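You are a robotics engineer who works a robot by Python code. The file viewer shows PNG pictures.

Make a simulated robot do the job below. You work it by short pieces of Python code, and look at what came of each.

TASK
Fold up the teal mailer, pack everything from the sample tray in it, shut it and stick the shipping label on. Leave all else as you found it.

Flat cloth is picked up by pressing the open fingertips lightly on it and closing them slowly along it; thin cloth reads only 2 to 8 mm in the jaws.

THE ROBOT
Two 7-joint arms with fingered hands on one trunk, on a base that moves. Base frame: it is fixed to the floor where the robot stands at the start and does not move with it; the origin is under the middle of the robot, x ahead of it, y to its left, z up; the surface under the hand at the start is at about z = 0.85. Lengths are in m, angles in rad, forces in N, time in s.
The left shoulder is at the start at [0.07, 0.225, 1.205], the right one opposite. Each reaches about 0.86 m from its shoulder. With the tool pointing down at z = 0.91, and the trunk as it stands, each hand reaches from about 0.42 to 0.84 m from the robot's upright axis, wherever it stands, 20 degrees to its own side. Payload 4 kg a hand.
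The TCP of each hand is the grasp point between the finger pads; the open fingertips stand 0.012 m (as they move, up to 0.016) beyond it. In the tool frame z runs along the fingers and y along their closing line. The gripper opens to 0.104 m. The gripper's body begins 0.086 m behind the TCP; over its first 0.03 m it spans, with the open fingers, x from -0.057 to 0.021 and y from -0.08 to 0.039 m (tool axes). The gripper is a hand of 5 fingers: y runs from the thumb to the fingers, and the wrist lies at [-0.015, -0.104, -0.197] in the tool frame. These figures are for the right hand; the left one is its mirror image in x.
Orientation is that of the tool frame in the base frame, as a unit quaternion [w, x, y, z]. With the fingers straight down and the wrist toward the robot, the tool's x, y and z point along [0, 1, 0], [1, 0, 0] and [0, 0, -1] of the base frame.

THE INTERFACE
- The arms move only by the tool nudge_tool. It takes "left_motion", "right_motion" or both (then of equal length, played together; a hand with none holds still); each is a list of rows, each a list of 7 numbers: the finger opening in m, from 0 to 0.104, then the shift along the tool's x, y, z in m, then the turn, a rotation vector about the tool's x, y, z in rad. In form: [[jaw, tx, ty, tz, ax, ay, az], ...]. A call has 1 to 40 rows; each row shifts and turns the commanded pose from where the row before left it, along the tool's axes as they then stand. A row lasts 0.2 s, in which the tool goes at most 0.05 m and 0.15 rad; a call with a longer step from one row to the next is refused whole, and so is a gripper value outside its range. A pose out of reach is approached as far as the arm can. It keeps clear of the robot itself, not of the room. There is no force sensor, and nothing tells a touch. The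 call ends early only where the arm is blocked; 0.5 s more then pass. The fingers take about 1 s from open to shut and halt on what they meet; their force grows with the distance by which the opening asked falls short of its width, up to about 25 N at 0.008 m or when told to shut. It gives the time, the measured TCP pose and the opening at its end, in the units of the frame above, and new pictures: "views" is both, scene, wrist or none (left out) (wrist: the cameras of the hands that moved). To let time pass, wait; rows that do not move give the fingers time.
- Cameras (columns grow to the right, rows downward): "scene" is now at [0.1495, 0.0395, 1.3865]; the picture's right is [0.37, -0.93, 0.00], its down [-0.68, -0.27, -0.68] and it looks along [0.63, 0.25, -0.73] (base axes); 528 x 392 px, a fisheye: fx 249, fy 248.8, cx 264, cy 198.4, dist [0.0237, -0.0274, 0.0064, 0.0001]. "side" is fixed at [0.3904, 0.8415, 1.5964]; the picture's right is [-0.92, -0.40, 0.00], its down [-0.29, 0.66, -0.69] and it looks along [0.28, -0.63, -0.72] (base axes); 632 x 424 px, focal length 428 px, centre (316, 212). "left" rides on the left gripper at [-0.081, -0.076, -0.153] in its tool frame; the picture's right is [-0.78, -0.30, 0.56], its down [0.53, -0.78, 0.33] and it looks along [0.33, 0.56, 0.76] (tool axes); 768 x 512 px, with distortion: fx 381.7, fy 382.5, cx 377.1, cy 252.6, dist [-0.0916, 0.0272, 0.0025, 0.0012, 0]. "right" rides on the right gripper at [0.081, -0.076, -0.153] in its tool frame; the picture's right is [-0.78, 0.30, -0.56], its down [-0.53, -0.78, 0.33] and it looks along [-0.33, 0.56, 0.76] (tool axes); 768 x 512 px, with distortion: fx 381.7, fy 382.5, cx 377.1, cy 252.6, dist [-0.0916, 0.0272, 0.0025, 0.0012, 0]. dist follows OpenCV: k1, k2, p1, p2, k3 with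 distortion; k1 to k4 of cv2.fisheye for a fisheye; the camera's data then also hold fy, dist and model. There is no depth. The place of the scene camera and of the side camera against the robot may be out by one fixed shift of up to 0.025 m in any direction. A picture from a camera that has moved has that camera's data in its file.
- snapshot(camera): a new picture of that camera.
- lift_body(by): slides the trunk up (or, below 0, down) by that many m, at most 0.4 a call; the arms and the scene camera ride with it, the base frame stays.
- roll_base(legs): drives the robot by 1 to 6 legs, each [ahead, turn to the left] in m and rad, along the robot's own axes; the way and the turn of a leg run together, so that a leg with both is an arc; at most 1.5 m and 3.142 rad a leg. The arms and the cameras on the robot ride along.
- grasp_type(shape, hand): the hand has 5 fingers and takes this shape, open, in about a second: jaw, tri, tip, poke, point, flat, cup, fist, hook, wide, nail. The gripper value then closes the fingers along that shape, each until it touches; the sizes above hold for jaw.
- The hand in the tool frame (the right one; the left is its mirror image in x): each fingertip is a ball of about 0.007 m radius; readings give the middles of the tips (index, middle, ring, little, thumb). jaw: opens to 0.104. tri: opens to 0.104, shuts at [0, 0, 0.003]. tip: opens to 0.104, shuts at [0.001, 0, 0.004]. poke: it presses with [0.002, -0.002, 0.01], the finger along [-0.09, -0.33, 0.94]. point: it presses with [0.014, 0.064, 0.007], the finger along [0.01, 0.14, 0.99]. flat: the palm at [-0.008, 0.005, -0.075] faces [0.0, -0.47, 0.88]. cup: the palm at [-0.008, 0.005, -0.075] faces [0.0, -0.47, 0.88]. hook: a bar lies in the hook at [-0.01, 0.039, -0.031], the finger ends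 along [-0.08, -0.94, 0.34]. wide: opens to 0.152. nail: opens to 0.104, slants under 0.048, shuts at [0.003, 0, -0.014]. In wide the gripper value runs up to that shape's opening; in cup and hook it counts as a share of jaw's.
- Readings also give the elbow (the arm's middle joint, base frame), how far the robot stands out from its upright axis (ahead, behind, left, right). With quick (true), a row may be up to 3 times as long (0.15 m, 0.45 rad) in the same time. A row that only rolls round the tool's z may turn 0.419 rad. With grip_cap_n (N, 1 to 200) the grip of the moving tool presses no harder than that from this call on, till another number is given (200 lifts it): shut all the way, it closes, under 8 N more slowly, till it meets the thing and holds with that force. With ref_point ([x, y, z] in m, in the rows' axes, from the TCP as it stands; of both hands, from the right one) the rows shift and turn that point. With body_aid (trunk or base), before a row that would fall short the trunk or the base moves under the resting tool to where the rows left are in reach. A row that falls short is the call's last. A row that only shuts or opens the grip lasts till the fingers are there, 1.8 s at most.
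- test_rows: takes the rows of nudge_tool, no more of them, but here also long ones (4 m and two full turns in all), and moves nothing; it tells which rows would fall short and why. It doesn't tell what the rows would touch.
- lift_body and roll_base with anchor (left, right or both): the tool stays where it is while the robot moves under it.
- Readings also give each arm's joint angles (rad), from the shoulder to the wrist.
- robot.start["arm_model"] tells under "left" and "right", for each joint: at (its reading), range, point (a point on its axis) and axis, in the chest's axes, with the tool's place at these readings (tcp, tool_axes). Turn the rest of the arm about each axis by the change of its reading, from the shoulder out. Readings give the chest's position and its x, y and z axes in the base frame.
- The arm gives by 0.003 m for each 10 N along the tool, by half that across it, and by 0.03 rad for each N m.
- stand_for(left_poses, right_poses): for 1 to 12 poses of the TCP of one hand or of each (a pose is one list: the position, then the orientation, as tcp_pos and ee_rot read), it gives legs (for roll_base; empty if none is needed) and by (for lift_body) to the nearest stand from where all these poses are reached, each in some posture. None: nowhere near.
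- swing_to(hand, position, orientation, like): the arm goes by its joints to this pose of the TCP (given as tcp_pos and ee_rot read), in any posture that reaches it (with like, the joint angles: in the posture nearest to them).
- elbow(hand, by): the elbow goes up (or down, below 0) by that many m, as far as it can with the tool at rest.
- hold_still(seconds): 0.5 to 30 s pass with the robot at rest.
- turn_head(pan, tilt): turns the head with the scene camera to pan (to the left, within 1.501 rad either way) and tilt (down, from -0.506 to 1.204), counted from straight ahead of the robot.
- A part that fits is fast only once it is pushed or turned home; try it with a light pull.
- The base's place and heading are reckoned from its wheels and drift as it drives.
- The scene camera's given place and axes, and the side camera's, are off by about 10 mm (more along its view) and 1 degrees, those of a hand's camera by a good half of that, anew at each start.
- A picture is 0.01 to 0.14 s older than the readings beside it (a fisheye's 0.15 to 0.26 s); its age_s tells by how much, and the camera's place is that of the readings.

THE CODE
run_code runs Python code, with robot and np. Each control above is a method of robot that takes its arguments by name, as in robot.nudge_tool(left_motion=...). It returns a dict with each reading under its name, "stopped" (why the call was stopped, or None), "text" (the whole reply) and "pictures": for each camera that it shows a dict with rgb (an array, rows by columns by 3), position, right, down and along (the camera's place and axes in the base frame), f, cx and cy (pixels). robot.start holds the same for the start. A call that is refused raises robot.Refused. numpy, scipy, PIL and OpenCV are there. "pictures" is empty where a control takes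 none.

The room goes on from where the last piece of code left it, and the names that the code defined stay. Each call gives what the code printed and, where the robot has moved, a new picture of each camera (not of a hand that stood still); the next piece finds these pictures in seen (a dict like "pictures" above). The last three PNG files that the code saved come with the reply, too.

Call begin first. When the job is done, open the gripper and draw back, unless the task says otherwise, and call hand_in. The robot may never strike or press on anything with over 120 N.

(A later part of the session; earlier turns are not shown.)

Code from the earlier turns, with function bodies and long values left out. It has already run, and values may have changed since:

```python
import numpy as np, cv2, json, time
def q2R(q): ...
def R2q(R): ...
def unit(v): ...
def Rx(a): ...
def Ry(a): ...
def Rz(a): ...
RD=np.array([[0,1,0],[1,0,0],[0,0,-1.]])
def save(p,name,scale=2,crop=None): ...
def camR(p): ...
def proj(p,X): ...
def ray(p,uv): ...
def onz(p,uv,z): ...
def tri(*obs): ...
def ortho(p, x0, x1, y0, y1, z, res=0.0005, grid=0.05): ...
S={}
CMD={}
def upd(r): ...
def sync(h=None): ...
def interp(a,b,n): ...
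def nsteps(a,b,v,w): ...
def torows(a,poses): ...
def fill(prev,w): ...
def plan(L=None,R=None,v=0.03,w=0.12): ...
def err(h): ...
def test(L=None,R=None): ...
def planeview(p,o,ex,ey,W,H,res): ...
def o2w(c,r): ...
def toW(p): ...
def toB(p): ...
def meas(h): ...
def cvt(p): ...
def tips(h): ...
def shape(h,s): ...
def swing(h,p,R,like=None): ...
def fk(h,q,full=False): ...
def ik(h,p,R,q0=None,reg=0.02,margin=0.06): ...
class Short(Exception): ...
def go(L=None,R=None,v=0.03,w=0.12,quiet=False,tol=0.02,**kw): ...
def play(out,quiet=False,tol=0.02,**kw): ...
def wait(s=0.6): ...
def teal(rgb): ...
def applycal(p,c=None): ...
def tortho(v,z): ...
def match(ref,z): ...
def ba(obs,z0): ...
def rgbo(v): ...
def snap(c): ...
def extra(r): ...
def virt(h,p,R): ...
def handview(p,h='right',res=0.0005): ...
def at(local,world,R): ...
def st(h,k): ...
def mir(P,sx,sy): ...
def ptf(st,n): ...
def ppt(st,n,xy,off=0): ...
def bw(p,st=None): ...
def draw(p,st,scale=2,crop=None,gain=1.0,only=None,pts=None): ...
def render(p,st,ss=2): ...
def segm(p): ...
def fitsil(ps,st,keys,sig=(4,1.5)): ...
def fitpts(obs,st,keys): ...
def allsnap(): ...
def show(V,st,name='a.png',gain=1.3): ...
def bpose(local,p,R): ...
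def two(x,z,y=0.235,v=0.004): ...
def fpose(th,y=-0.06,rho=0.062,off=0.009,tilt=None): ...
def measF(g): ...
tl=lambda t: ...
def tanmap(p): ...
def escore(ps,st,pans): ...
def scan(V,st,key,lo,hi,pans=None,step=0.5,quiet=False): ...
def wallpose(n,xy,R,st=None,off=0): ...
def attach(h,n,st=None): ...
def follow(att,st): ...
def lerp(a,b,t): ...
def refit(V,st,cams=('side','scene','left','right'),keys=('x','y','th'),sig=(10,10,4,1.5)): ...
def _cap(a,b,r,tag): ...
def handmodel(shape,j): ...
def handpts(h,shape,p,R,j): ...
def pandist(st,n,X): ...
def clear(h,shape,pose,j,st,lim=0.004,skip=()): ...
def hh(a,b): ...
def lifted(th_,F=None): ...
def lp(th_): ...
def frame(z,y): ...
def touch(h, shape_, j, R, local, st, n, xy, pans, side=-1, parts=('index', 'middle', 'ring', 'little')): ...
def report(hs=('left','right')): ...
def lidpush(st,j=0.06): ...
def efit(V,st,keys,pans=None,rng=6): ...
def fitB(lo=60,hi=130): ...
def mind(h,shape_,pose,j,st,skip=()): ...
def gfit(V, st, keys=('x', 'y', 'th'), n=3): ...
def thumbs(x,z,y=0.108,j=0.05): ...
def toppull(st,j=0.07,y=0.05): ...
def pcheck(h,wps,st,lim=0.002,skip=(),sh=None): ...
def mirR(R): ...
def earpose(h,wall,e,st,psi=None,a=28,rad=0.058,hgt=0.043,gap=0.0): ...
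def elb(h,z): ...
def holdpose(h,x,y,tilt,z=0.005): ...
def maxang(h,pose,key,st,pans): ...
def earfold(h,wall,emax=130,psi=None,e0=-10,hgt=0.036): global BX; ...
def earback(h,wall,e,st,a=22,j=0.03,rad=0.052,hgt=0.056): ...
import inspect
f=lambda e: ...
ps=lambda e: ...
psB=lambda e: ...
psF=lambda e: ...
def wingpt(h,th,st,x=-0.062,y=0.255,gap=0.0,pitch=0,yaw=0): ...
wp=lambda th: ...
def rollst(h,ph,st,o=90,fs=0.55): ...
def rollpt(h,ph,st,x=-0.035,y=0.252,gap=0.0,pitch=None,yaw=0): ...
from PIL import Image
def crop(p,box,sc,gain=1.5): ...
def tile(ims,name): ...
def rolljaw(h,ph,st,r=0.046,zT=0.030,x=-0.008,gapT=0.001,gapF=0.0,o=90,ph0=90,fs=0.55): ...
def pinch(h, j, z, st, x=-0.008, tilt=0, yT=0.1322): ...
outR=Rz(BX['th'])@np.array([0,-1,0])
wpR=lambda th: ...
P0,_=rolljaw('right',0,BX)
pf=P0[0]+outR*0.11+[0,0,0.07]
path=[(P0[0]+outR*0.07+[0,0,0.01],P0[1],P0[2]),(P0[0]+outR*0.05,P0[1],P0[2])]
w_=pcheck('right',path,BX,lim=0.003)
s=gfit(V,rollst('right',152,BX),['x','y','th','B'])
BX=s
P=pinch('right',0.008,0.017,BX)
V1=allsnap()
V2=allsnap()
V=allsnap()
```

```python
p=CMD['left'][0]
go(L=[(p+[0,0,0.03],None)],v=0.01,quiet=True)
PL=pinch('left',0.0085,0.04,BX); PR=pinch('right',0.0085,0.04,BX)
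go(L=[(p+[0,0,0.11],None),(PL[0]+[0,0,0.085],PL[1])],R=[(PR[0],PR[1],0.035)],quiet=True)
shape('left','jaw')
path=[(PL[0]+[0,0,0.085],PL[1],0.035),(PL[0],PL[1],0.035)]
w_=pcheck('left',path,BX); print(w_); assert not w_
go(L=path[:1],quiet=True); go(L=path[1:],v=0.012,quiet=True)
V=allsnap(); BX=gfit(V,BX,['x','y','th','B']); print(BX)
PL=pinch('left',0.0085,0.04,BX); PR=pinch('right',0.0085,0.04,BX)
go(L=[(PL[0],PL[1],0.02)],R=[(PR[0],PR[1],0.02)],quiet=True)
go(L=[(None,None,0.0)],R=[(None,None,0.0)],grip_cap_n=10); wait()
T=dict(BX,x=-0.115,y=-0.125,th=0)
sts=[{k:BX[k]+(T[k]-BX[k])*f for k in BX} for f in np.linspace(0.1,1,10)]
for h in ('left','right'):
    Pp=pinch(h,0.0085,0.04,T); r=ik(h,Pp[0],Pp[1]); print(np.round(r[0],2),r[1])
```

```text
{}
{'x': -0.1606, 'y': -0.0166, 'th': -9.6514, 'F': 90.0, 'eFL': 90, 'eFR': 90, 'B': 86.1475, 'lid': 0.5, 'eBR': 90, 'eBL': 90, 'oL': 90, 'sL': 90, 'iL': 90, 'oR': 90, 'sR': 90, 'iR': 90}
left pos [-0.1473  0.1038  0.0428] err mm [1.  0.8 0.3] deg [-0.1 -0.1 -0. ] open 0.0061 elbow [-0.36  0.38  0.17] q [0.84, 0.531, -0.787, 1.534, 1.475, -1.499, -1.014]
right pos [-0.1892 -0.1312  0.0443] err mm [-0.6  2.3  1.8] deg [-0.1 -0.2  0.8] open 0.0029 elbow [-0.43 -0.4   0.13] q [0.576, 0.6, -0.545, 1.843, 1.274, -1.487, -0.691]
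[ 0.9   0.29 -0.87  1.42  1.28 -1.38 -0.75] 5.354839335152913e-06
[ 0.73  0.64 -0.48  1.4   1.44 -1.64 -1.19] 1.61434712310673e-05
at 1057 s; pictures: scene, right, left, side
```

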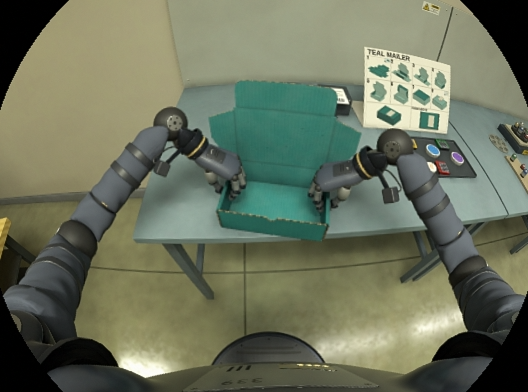

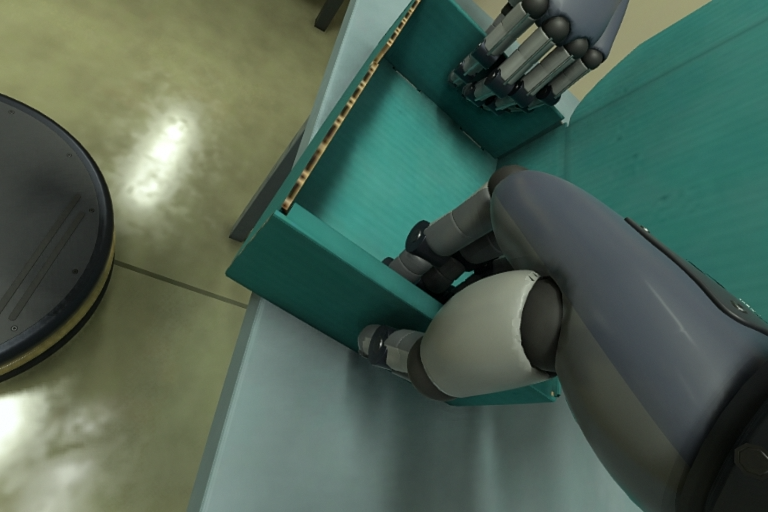

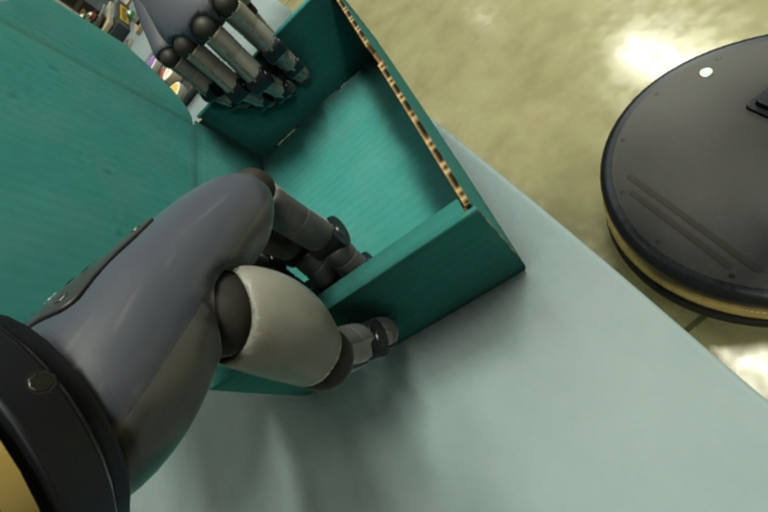

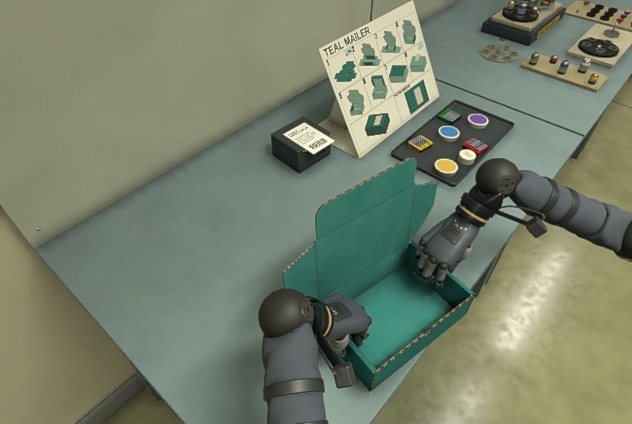

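```python
go(L=[pinch('left',0.0085,0.04,s_)[:2] for s_ in sts],R=[pinch('right',0.0085,0.04,s_)[:2] for s_ in sts],v=0.01,w=0.04); wait()
go(L=[(None,None,0.035)],R=[(None,None,0.035)],quiet=True); wait()
V1=allsnap()
go(L=[(CMD['left'][0]+[0,0,0.075],None)],R=[(CMD['right'][0]+[0,0,0.075],None)],v=0.015,quiet=True)
go(L=[(CMD['left'][0]+[-0.08,0.10,0.05],None)],R=[(CMD['right'][0]+[-0.08,-0.03,0.05],None)]); wait()
V=allsnap(); BX=gfit(V,T,['x','y','th','B']); print(BX); show(V,BX)
tile([crop(V1['left'],(150,0,450,220),2.5,1.8),crop(V1['right'],(330,0,630,220),2.5,1.8)],'c.png')
```

```text
left pos [-0.1225 -0.0026  0.043 ] err mm [0.5 2.4 0.5] deg [ 0.1  0.1 -0.5] open 0.0051 elbow [-0.33  0.3   0.17] q [0.908, 0.29, -0.867, 1.408, 1.29, -1.384, -0.766]
right pos [-0.1235 -0.2416  0.044 ] err mm [-0.5  3.4  1.5] deg [ 0.4 -0.2  0.4] open 0.0011 elbow [-0.4  -0.42  0.17] q [0.744, 0.649, -0.499, 1.398, 1.464, -1.632, -1.192]
left pos [-0.2028  0.0965  0.1684] err mm [0.2 1.6 0.9] deg [-0.   0.2 -0.3] open 0.0336 elbow [-0.36  0.4   0.2 ] q [0.932, 0.609, -0.677, 1.901, 1.532, -1.604, -0.515]
right pos [-0.2041 -0.2755  0.168 ] err mm [-1.1 -0.5  0.5] deg [ 0.4 -0.1  0.2] open 0.0351 elbow [-0.45 -0.48  0.22] q [0.742, 0.909, -0.365, 1.777, 1.735, -1.751, -0.916]
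{'x': -0.1145, 'y': -0.1238, 'th': 0.2151, 'F': 90.0, 'eFL': 90, 'eFR': 90, 'B': 86.4089, 'lid': 0.5, 'eBR': 90, 'eBL': 90, 'oL': 90, 'sL': 90, 'iL': 90, 'oR': 90, 'sR': 90, 'iR': 90}
at 1068 s; pictures: scene, right, left, side, a.png, c.png
```

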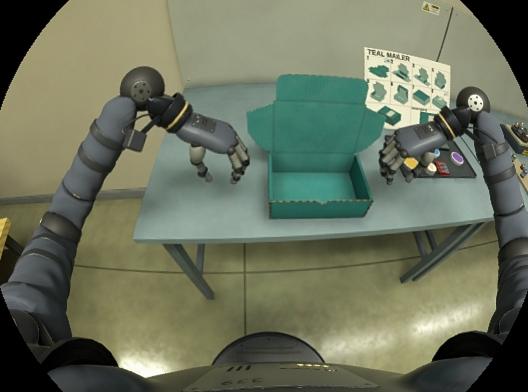

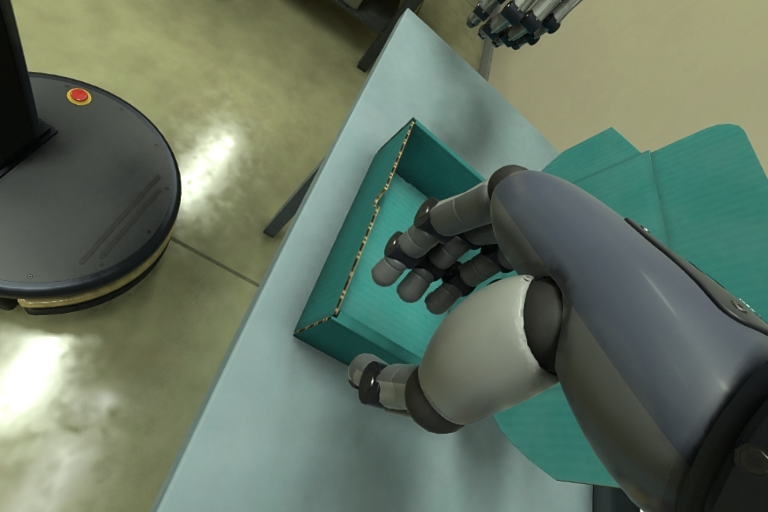

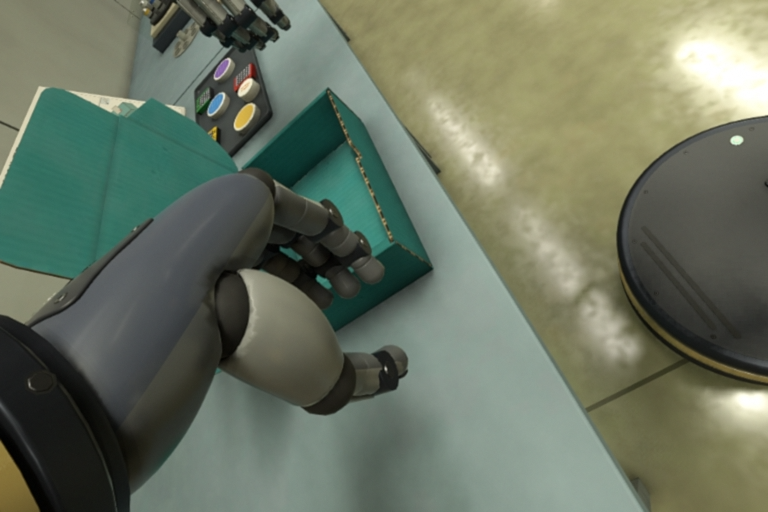

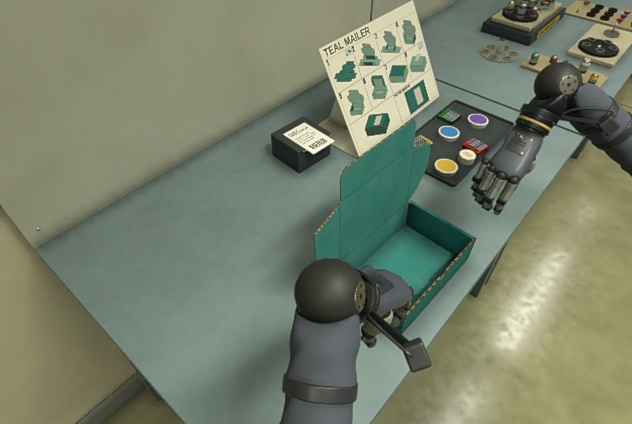

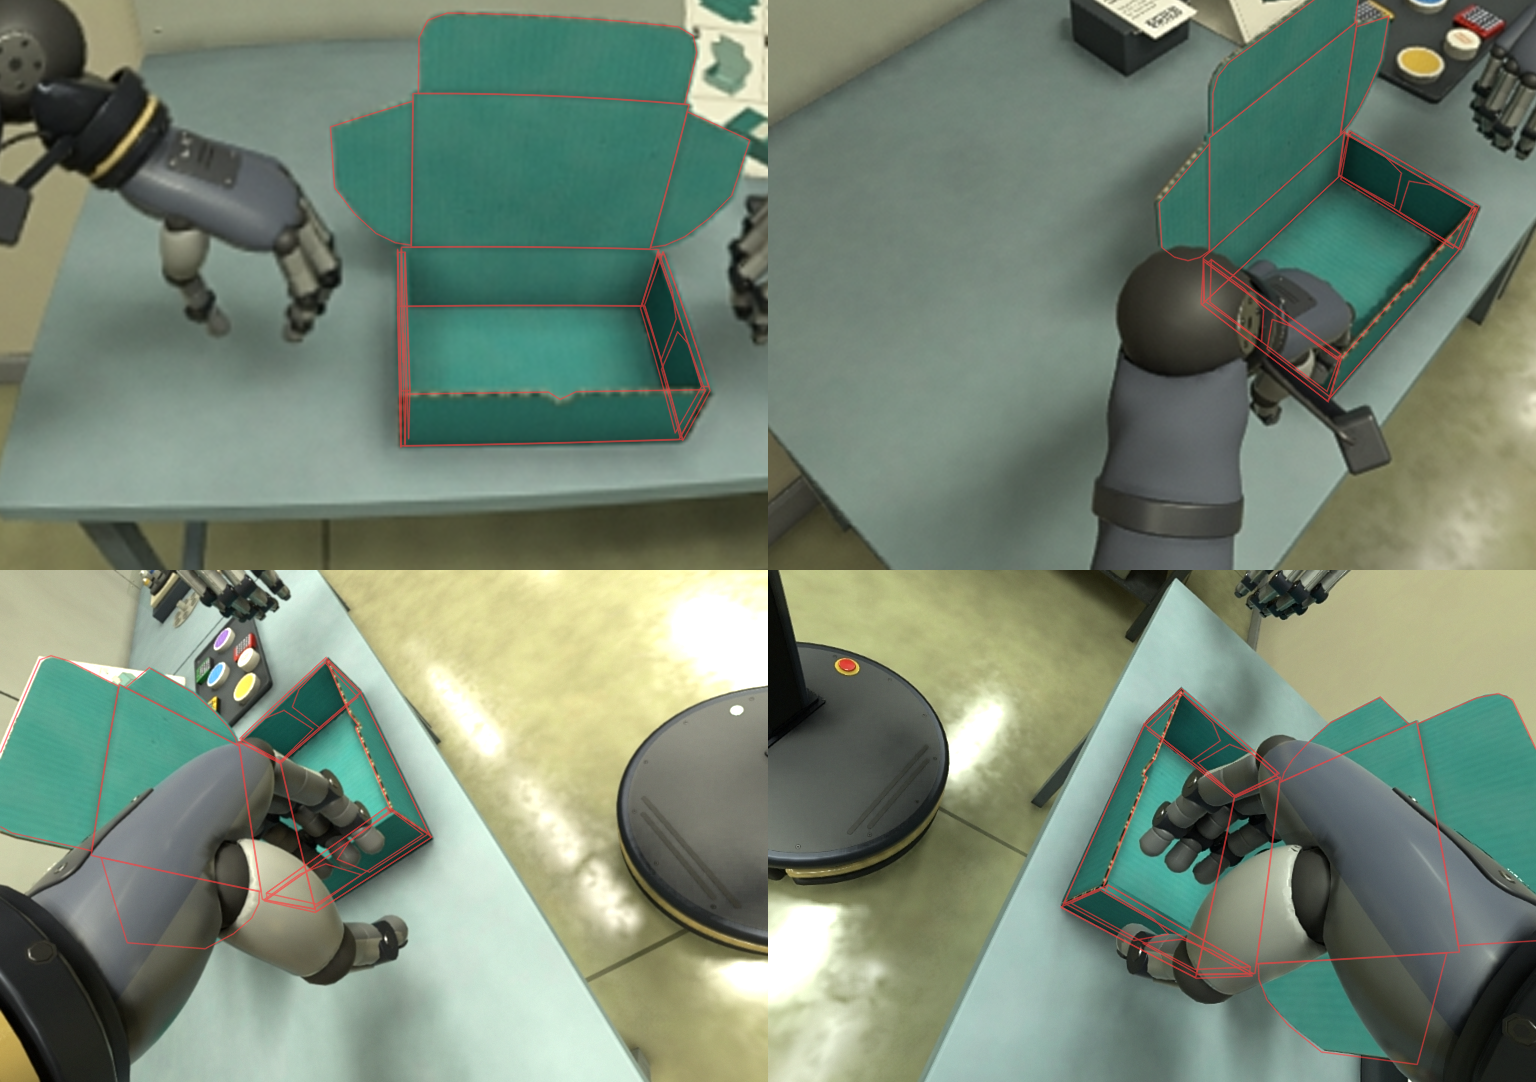

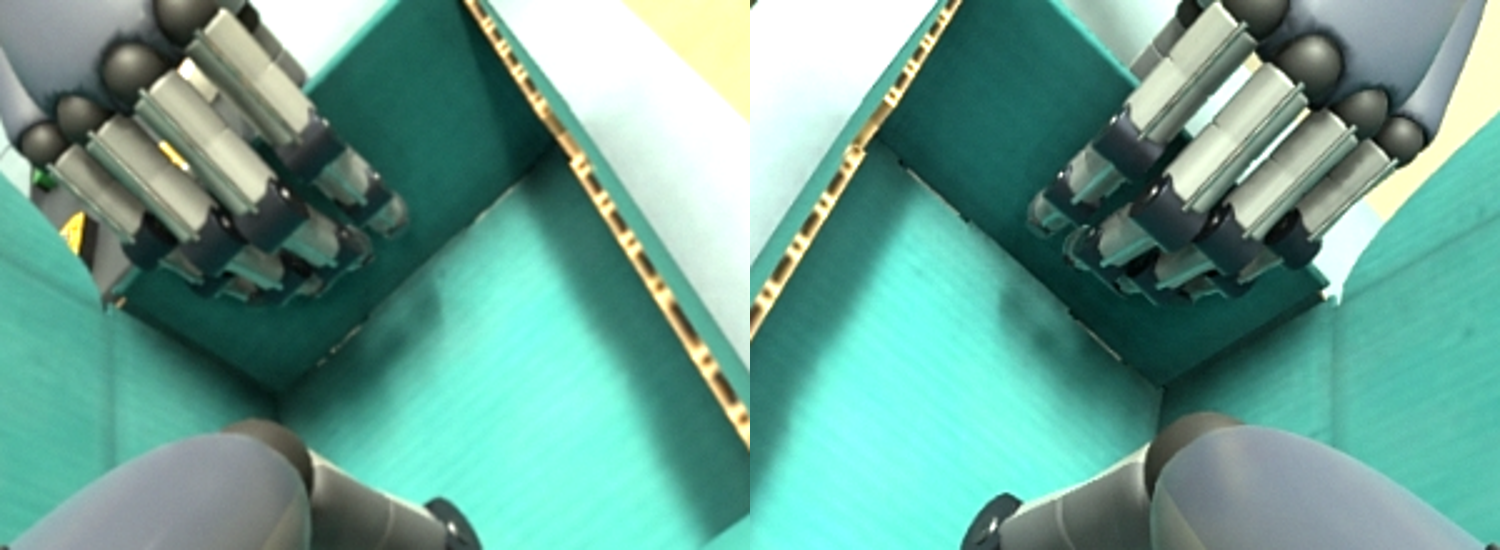

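```python
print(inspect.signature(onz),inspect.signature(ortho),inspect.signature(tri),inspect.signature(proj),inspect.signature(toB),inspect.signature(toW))
print('leg foot',onz(V['scene'],(403,280),-0.85),'left leg foot',onz(V['scene'],(212,298),-0.85))
print(S['robot x, y, heading'],toW(np.array([S['robot x, y, heading'][0],S['robot x, y, heading'][1],0.85])),np.degrees(S['robot x, y, heading'][2])+20)
for n,px in dict(ydisc=(446,164),can=(467,155),red=(476,143),purple=(478,119),blue=(449,131),green=(449,114),ychip=(421,141)).items():
    print(n,onz(V['side'],px,0.025))
for px in [(455,186),(513,123),(455,100)]: print(onz(V['side'],px,0.01))
for px in [(319,49),(412,2),(439,99),(361,157)]: print(px)
```

```text
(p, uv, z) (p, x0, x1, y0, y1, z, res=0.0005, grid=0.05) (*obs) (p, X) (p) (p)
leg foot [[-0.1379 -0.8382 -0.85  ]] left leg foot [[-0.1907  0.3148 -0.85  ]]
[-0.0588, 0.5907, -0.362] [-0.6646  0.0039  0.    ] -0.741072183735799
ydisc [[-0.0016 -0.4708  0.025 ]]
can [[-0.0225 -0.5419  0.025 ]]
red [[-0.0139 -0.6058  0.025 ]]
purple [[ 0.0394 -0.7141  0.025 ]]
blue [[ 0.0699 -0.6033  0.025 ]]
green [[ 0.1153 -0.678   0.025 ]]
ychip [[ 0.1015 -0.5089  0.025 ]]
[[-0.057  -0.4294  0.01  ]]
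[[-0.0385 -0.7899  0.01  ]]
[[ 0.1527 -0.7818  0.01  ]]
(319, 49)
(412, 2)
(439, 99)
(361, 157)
at 1068 s; pictures: none, as the robot has not moved
```

```python
def base():
    b=S['robot x, y, heading']; return toW(np.array([b[0],b[1],0.85]))[:2],np.degrees(b[2])+20
def ikfrom(h,p,R,stand,q0=None,dz=0):
    c,hd=base(); Rr=Rz(hd-stand[2])
    p2=np.array([c[0],c[1],0])+Rr@(np.array(p,float)-[stand[0],stand[1],dz]); return ik(h,p2,Rr@R,q0)
q0=np.array([0.6,0.5,-0.4,1.5,1.2,-1.3,-0.5])
for stand in [(-0.55,-0.36,0),(-0.56,-0.30,0),(-0.56,-0.30,10)]:
    print(stand)
    for n,p,yaw in [('green',(0.115,-0.678,0.02),0),('green',(0.115,-0.678,0.02),-30),('purple',(0.04,-0.714,0.02),-30),('ychip',(0.1,-0.51,0.02),0),('ydisc',(0,-0.47,0.02),0),('box',(-0.11,-0.06,0.02),0),('box',(-0.11,-0.06,0.02),45),('box',(-0.11,-0.075,0.02),90),('box',(-0.11,-0.19,0.02),0),('box',(-0.11,-0.06,0.14),0)]:
        r=ikfrom('right',p,Rz(yaw)@RD,stand,q0); print('  ',n,p,yaw,np.round(r[0],2),round(r[1],4))
```

```text
(-0.55, -0.36, 0)
   green (0.115, -0.678, 0.02) 0 [ 0.65  0.51 -0.33  1.39  0.51 -1.26  0.2 ] 0.0
   green (0.115, -0.678, 0.02) -30 [ 0.67  0.4  -0.35  1.4   0.11 -1.45  0.74] 0.0
   purple (0.04, -0.714, 0.02) -30 [ 0.42  0.47 -0.16  1.71  0.13 -1.54  0.66] 0.0
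   ychip (0.1, -0.51, 0.02) 0 [ 0.66  0.24 -0.48  1.5   0.22 -1.4   0.46] 0.0
   ydisc (0, -0.47, 0.02) 0 [ 0.43  0.2  -0.51  1.88  0.07 -1.59  0.54] 0.0
   box (-0.11, -0.06, 0.02) 0 [ 1.08 -0.34 -1.57  1.3   0.42 -1.46  1.63] 0.0322
   box (-0.11, -0.06, 0.02) 45 [ 1.12 -0.34 -1.54  1.19  0.64 -1.11  0.86] 0.0014
   box (-0.11, -0.075, 0.02) 90 [ 0.93 -0.34 -1.14  1.04  0.97 -1.14 -0.44] 0.0001
   box (-0.11, -0.19, 0.02) 0 [ 0.52 -0.3  -1.06  1.56 -0.27 -1.76  1.02] 0.0
   box (-0.11, -0.06, 0.14) 0 [ 1.49 -0.34 -1.57  1.39  0.84 -1.5   1.72] 0.0328
(-0.56, -0.3, 0)
   green (0.115, -0.678, 0.02) 0 [ 0.7   0.59 -0.32  1.25  0.63 -1.18  0.08] 0.0
   green (0.115, -0.678, 0.02) -30 [ 0.7   0.48 -0.32  1.3   0.2  -1.36  0.66] 0.0
   purple (0.04, -0.714, 0.02) -30 [ 0.44  0.56 -0.11  1.6   0.23 -1.44  0.59] 0.0
   ychip (0.1, -0.51, 0.02) 0 [ 0.66  0.34 -0.42  1.47  0.32 -1.35  0.37] 0.0
   ydisc (0, -0.47, 0.02) 0 [ 0.41  0.31 -0.39  1.88  0.18 -1.54  0.46] 0.0
   box (-0.11, -0.06, 0.02) 0 [ 1.09 -0.34 -1.56  1.28  0.45 -1.6   1.59] 0.0048
   box (-0.11, -0.06, 0.02) 45 [ 0.61 -0.32 -0.99  1.41  0.16 -1.37  0.33] 0.0
   box (-0.11, -0.075, 0.02) 90 [ 0.79 -0.23 -0.96  1.26  0.85 -1.31 -0.51] 0.0
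   box (-0.11, -0.19, 0.02) 0 [ 0.45 -0.18 -0.97  1.74 -0.27 -1.77  0.91] 0.0
   box (-0.11, -0.06, 0.14) 0 [ 1.49 -0.34 -1.56  1.39  0.85 -1.65  1.69] 0.0054
(-0.56, -0.3, 10)
   green (0.115, -0.678, 0.02) 0 [ 0.44  0.77 -0.08  1.41  0.68 -1.2   0.12] 0.0
   green (0.115, -0.678, 0.02) -30 [ 0.47  0.64 -0.07  1.47  0.24 -1.4   0.66] 0.0
   purple (0.04, -0.714, 0.02) -30 [ 0.2   0.59  0.23  1.73  0.23 -1.48  0.52] 0.0
   ychip (0.1, -0.51, 0.02) 0 [ 0.48  0.5  -0.22  1.64  0.34 -1.4   0.4 ] 0.0
   ydisc (0, -0.47, 0.02) 0 [ 0.23  0.4  -0.17  2.03  0.19 -1.58  0.46] 0.0
   box (-0.11, -0.06, 0.02) 0 [ 0.62 -0.33 -1.01  1.41 -0.25 -1.77  1.15] 0.0
   box (-0.11, -0.06, 0.02) 45 [ 0.57 -0.17 -0.89  1.58  0.13 -1.45  0.38] 0.0
   box (-0.11, -0.075, 0.02) 90 [ 0.74 -0.03 -0.88  1.46  0.83 -1.35 -0.4 ] 0.0
   box (-0.11, -0.19, 0.02) 0 [ 0.4  -0.06 -0.86  1.88 -0.3  -1.84  0.92] 0.0
   box (-0.11, -0.06, 0.14) 0 [ 1.21 -0.22 -1.29  1.5   0.49 -1.95  1.54] 0.0001
at 1068 s; pictures: none, as the robot has not moved
```

```python
go(L=[(np.array([-0.26,0.20,0.18]),None)],R=[(np.array([-0.26,-0.29,0.18]),None)],quiet=True)
r=robot.lift_body(by=0.2); upd(r); sync(); report()
c,hd=base(); tgt=np.array([-0.55,-0.26]); d=tgt-c; a=np.degrees(np.arctan2(d[1],d[0]))
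print(c,hd,a,np.linalg.norm(d))
r=robot.roll_base(legs=[[0,np.radians(a-hd)],[float(np.linalg.norm(d)),0],[0,np.radians(2-a)]]); print(r['stopped']); upd(r); sync(); print(base()); report()
V=allsnap(); show(V,BX)
```

```text
left pos [-0.2583  0.2005  0.3794] err mm [0. 0. 0.] deg [0. 0. 0.] open 0.0336 elbow [-0.44  0.49  0.42] q [0.752, 0.951, -0.454, 2.093, 1.766, -1.604, -0.618]
right pos [-0.2594 -0.2905  0.3793] err mm [0. 0. 0.] deg [0. 0. 0.] open 0.0351 elbow [-0.49 -0.51  0.43] q [0.588, 1.077, -0.236, 1.957, 1.869, -1.703, -0.878]
[-0.6646  0.0039] -0.741072183735799 -66.53220011917458 0.2876797130301977
None
(array([-0.5515, -0.2641]), np.float64(1.7799421148398196))
left pos [-0.1568 -0.0466  0.3797] err mm [0. 0. 0.] deg [0. 0. 0.] open 0.0336 elbow [-0.35  0.24  0.42] q [0.75, 0.953, -0.452, 2.093, 1.768, -1.604, -0.62]
right pos [-0.1369 -0.5372  0.3812] err mm [0. 0. 0.] deg [0. 0. 0.] open 0.0351 elbow [-0.36 -0.77  0.43] q [0.597, 1.075, -0.243, 1.957, 1.866, -1.709, -0.871]
at 1081 s; pictures: scene, right, left, side, a.png
```

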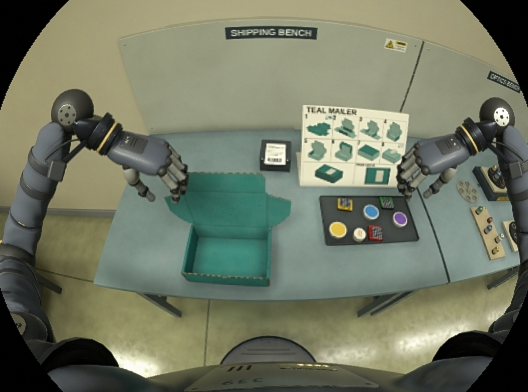

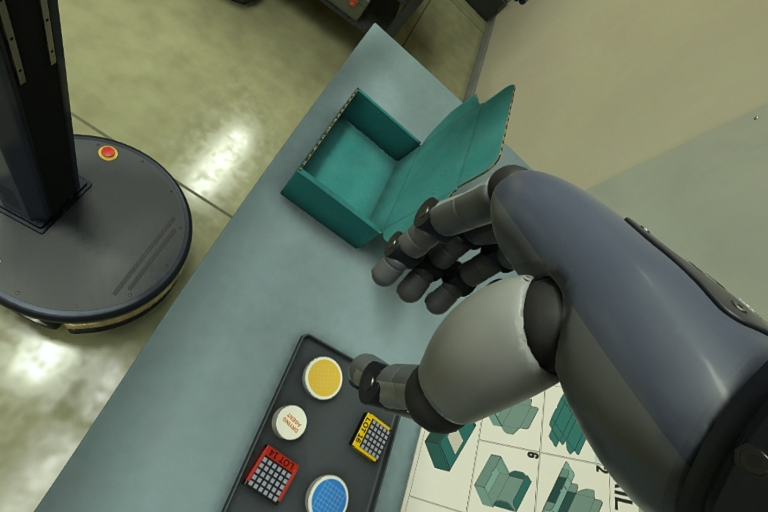

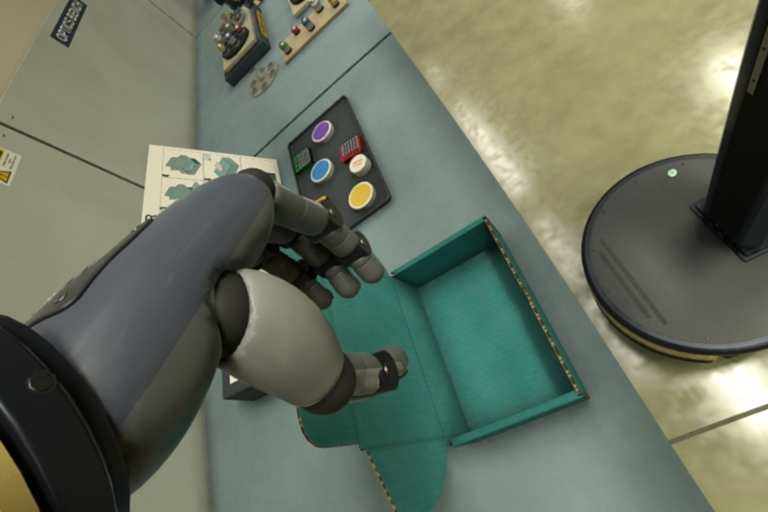

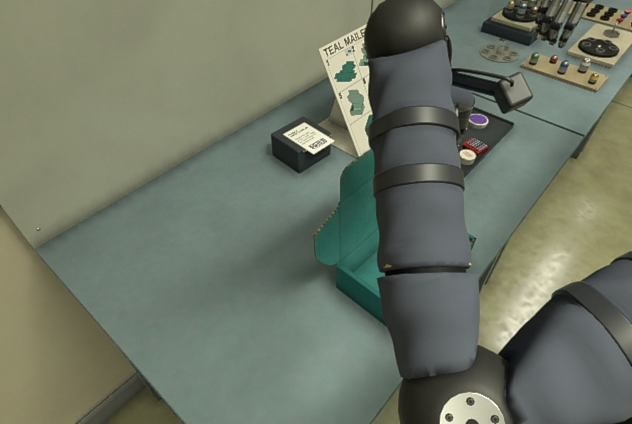

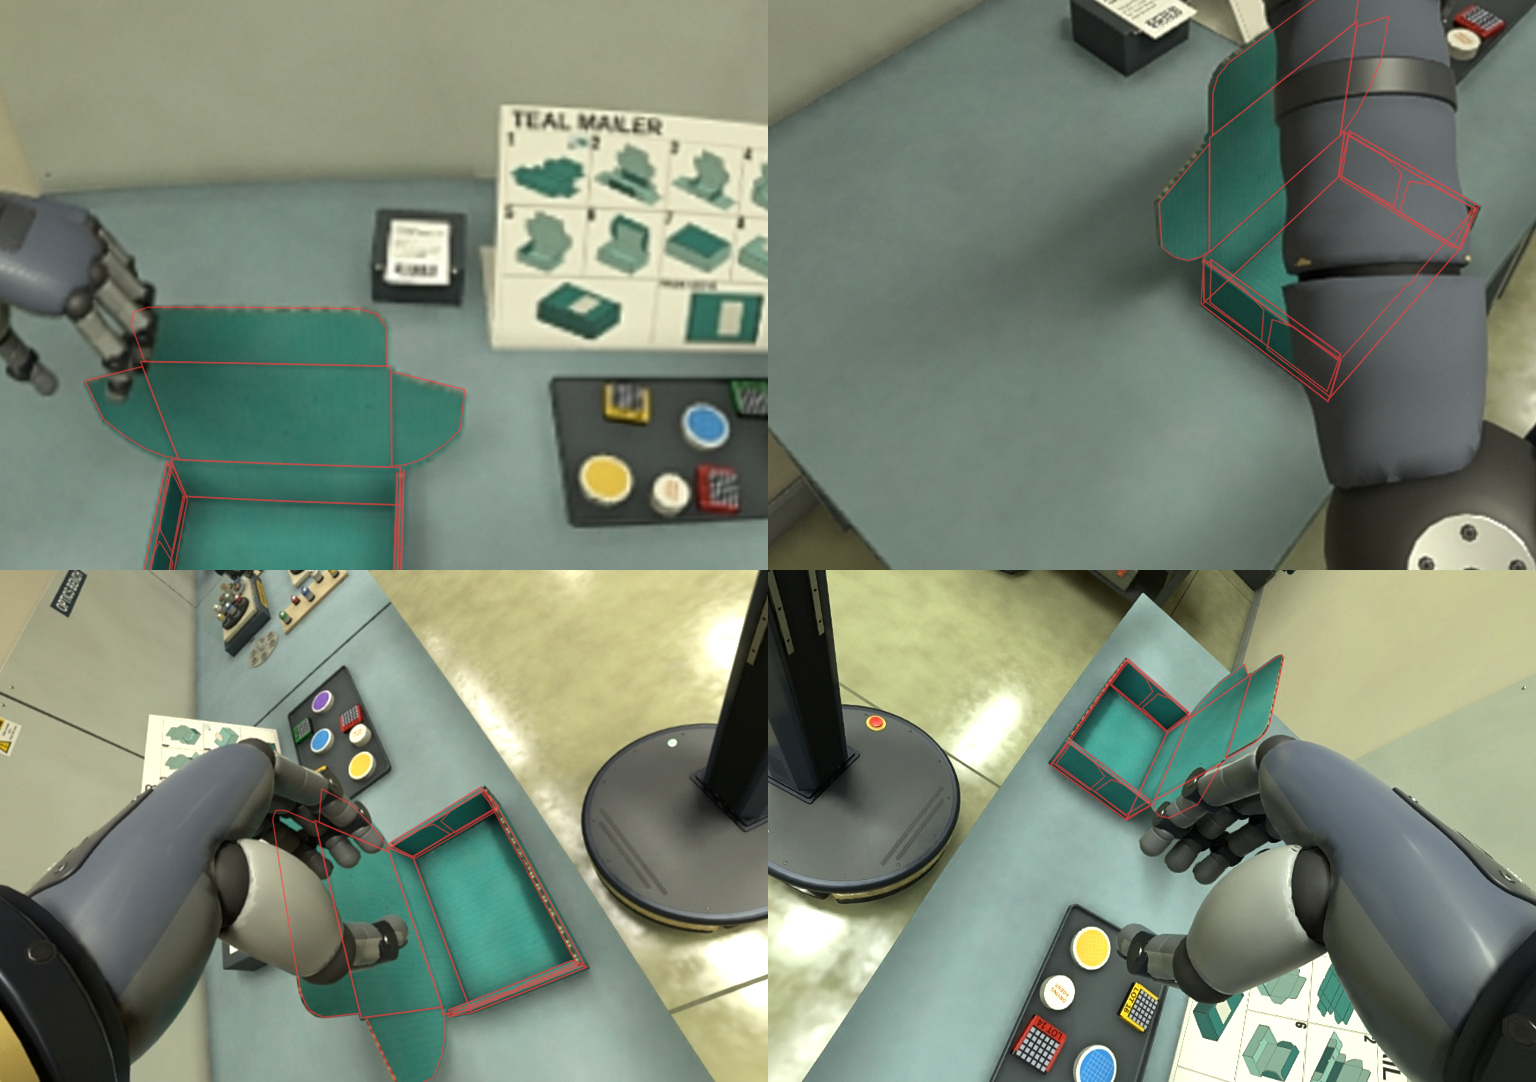

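```python
go(L=[(np.array([-0.20,0.14,0.37]),None)],R=[(np.array([-0.08,-0.60,0.36]),Rz(10)@RD,0.104)],quiet=True)
r=robot.lift_body(by=-0.2); upd(r); sync(); report()
r=robot.turn_head(pan=-0.25,tilt=0.85); upd(r)
TV=[]
for p in [(-0.06,-0.60,0.11),(-0.04,-0.76,0.11)]:
    go(R=[(np.array(p),RD)],quiet=True); wait(); TV.append(snap('right'))
sc=snap('scene')
ims=[ortho(v,-0.08,0.18,-0.82,-0.40,0.02,0.0005) for v in TV+[sc]]
print(type(ims[0]))
ims=[i if isinstance(i,Image.Image) else Image.fromarray(i) for i in ims]
tile(ims[:2],'c.png'); ims[2].save('b.png'); tile([crop(v,(0,0,768,512),1,1) for v in TV],'a.png')
```

```text
left pos [-0.2002  0.1397  0.1696] err mm [0. 0. 0.] deg [0. 0. 0.] open 0.0336 elbow [-0.49  0.29  0.29] q [-0.091, 1.367, 0.305, 1.878, 2.061, -1.628, -1.211]
right pos [-0.0793 -0.6006  0.1599] err mm [0. 0. 0.] deg [0. 0. 0.] open 0.0984 elbow [-0.42 -0.8   0.27] q [0.213, 1.306, -0.042, 2.183, 1.157, -1.29, 0.494]
<class 'numpy.ndarray'>
at 1093 s; pictures: scene, right, left, side, c.png, b.png, a.png
```

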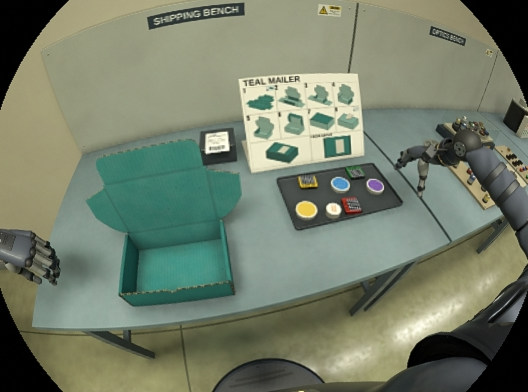

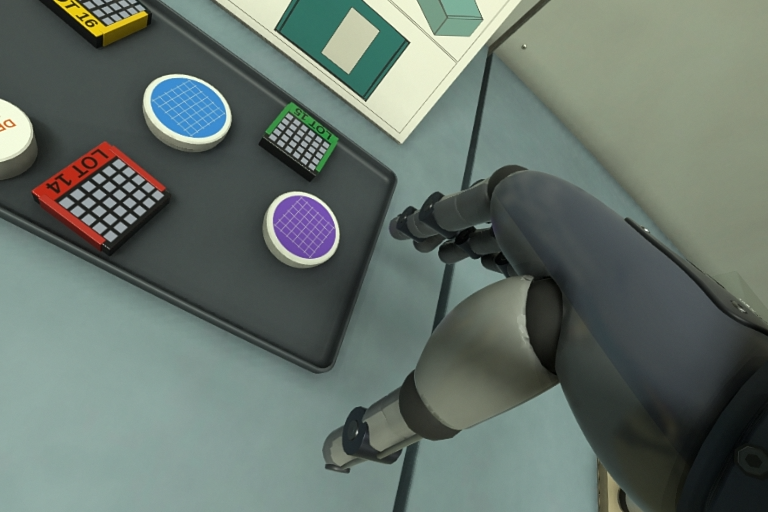

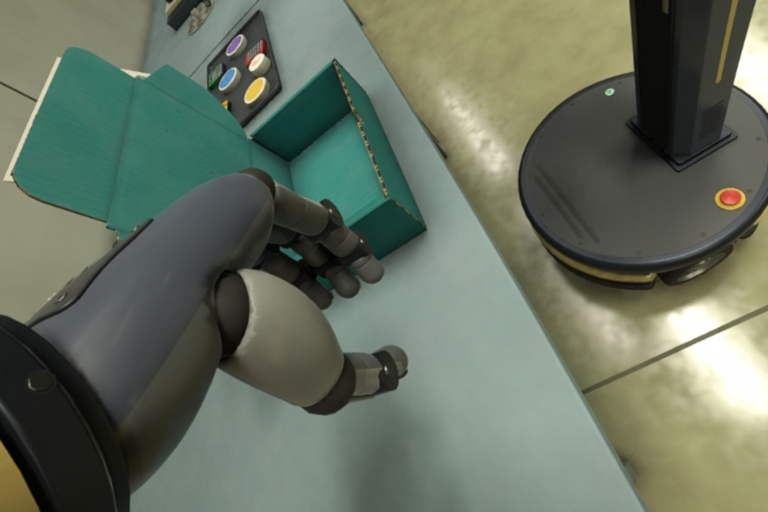

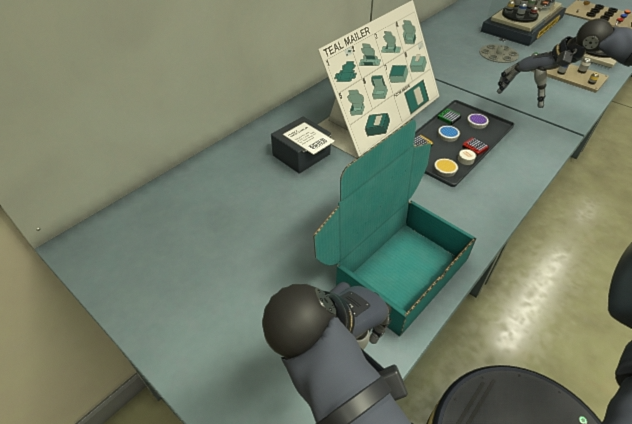

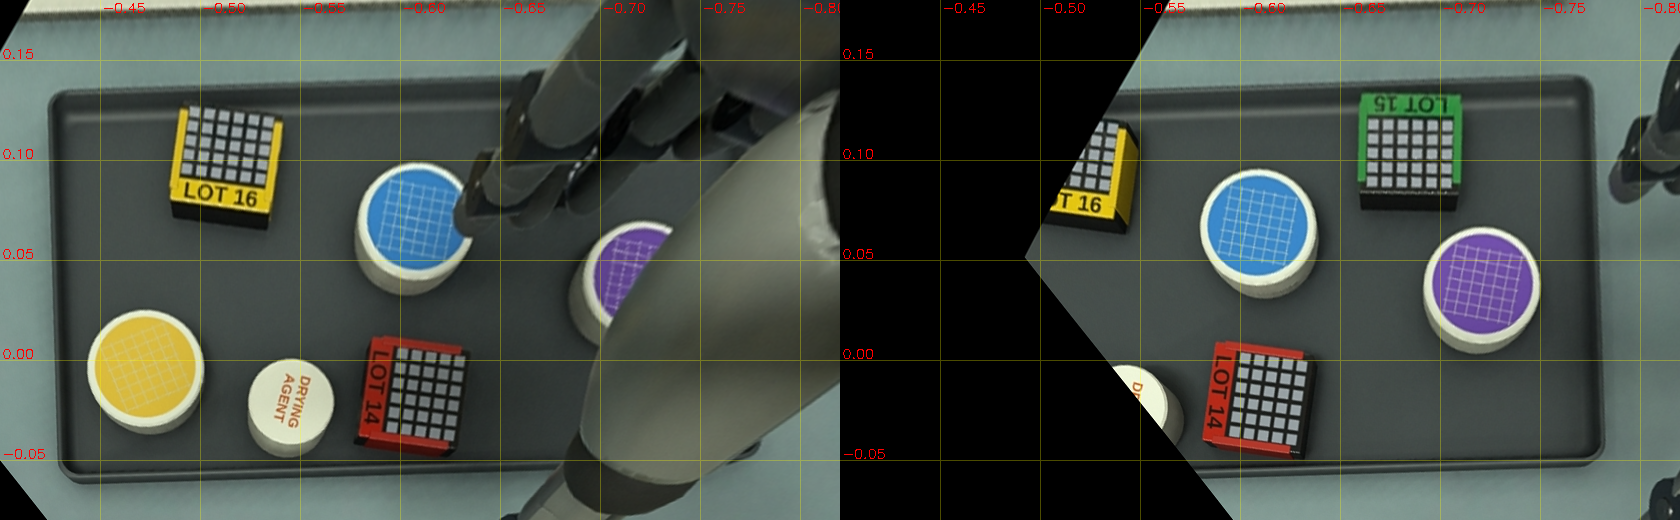

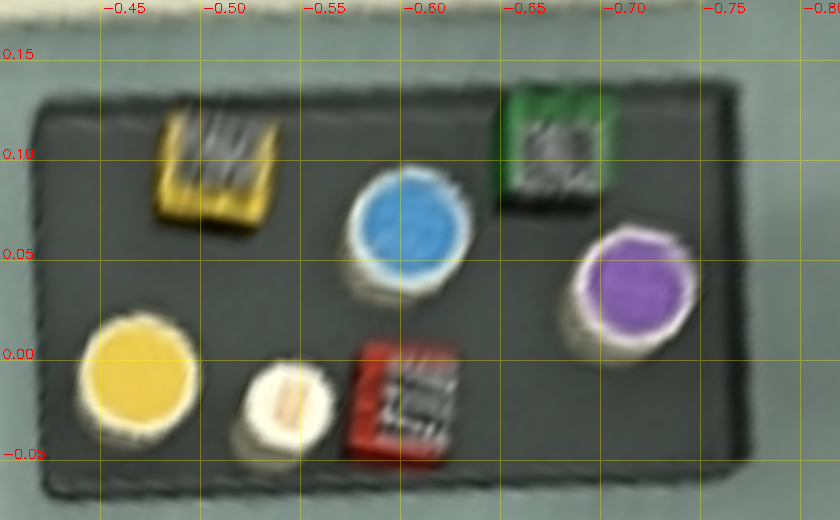

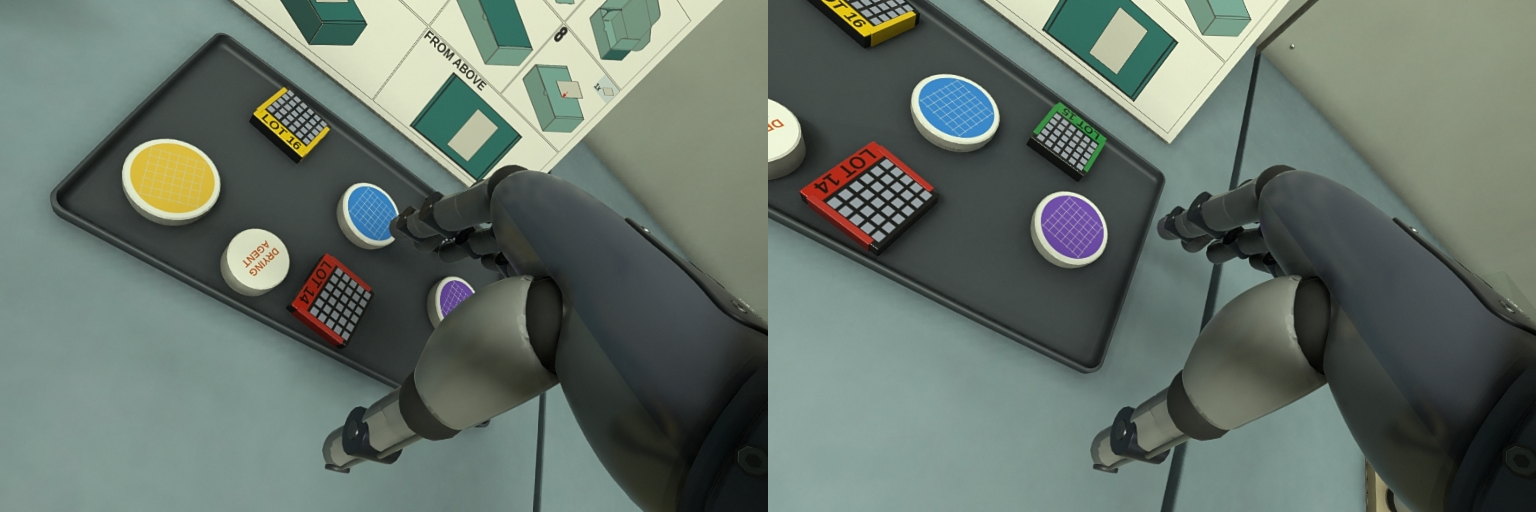

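```python
sd=snap('side')
print('red corner',tri((TV[0],(327,254)),(TV[1],(107,142))))
print('red corner2',tri((TV[0],(290,298)),(TV[1],(33,191))))
print('blue',tri((TV[0],(370,213)),(TV[1],(187,108))))
go(R=[(np.array([-0.05,-0.66,0.10]),RD)],quiet=True)
shape('right','tri')
for j in (0.07,0.058,0.04):
    go(R=[(None,None,j)],quiet=True); wait(); print(j,S['right_opening'],S['right_fingertips'])
TV.append(snap('right'))
go(R=[(np.array([-0.10,-0.55,0.06]),Rz(0)@RD,0.07)],quiet=True); wait(); TV.append(snap('right'))
crop(TV[2],(0,0,512,400),2.5,1.3).save('b.png'); crop(TV[3],(0,0,512,400),2.5,1.3).save('c.png')
```

```text
red corner (array([ 0.0116, -0.5879,  0.0173]), [0.0009, 0.0009])
red corner2 (array([-0.0342, -0.5783,  0.0134]), [0.0028, 0.0028])
blue (array([ 0.0685, -0.6069,  0.0176]), [0.0012, 0.0012])
0.07 0.0724 [[0.0091, 0.0416, 0.0043], [-0.0085, 0.043, 0.0031], [-0.0248, -0.0074, -0.0554], [-0.0368, -0.0076, -0.0622], [-0.0004, -0.0424, 0.004]]
0.058 0.058 [[0.0088, 0.0362, 0.0036], [-0.0087, 0.0353, 0.0049], [-0.0248, -0.0074, -0.0554], [-0.037, -0.0077, -0.0622], [0.0004, -0.0371, 0.0029]]
0.04 0.0408 [[0.0091, 0.027, 0.0038], [-0.0083, 0.0269, 0.0043], [-0.0246, -0.0084, -0.0565], [-0.036, -0.0082, -0.0623], [-0.0001, -0.0284, 0.0033]]
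at 1105 s; pictures: scene, right, side, b.png, c.png
```

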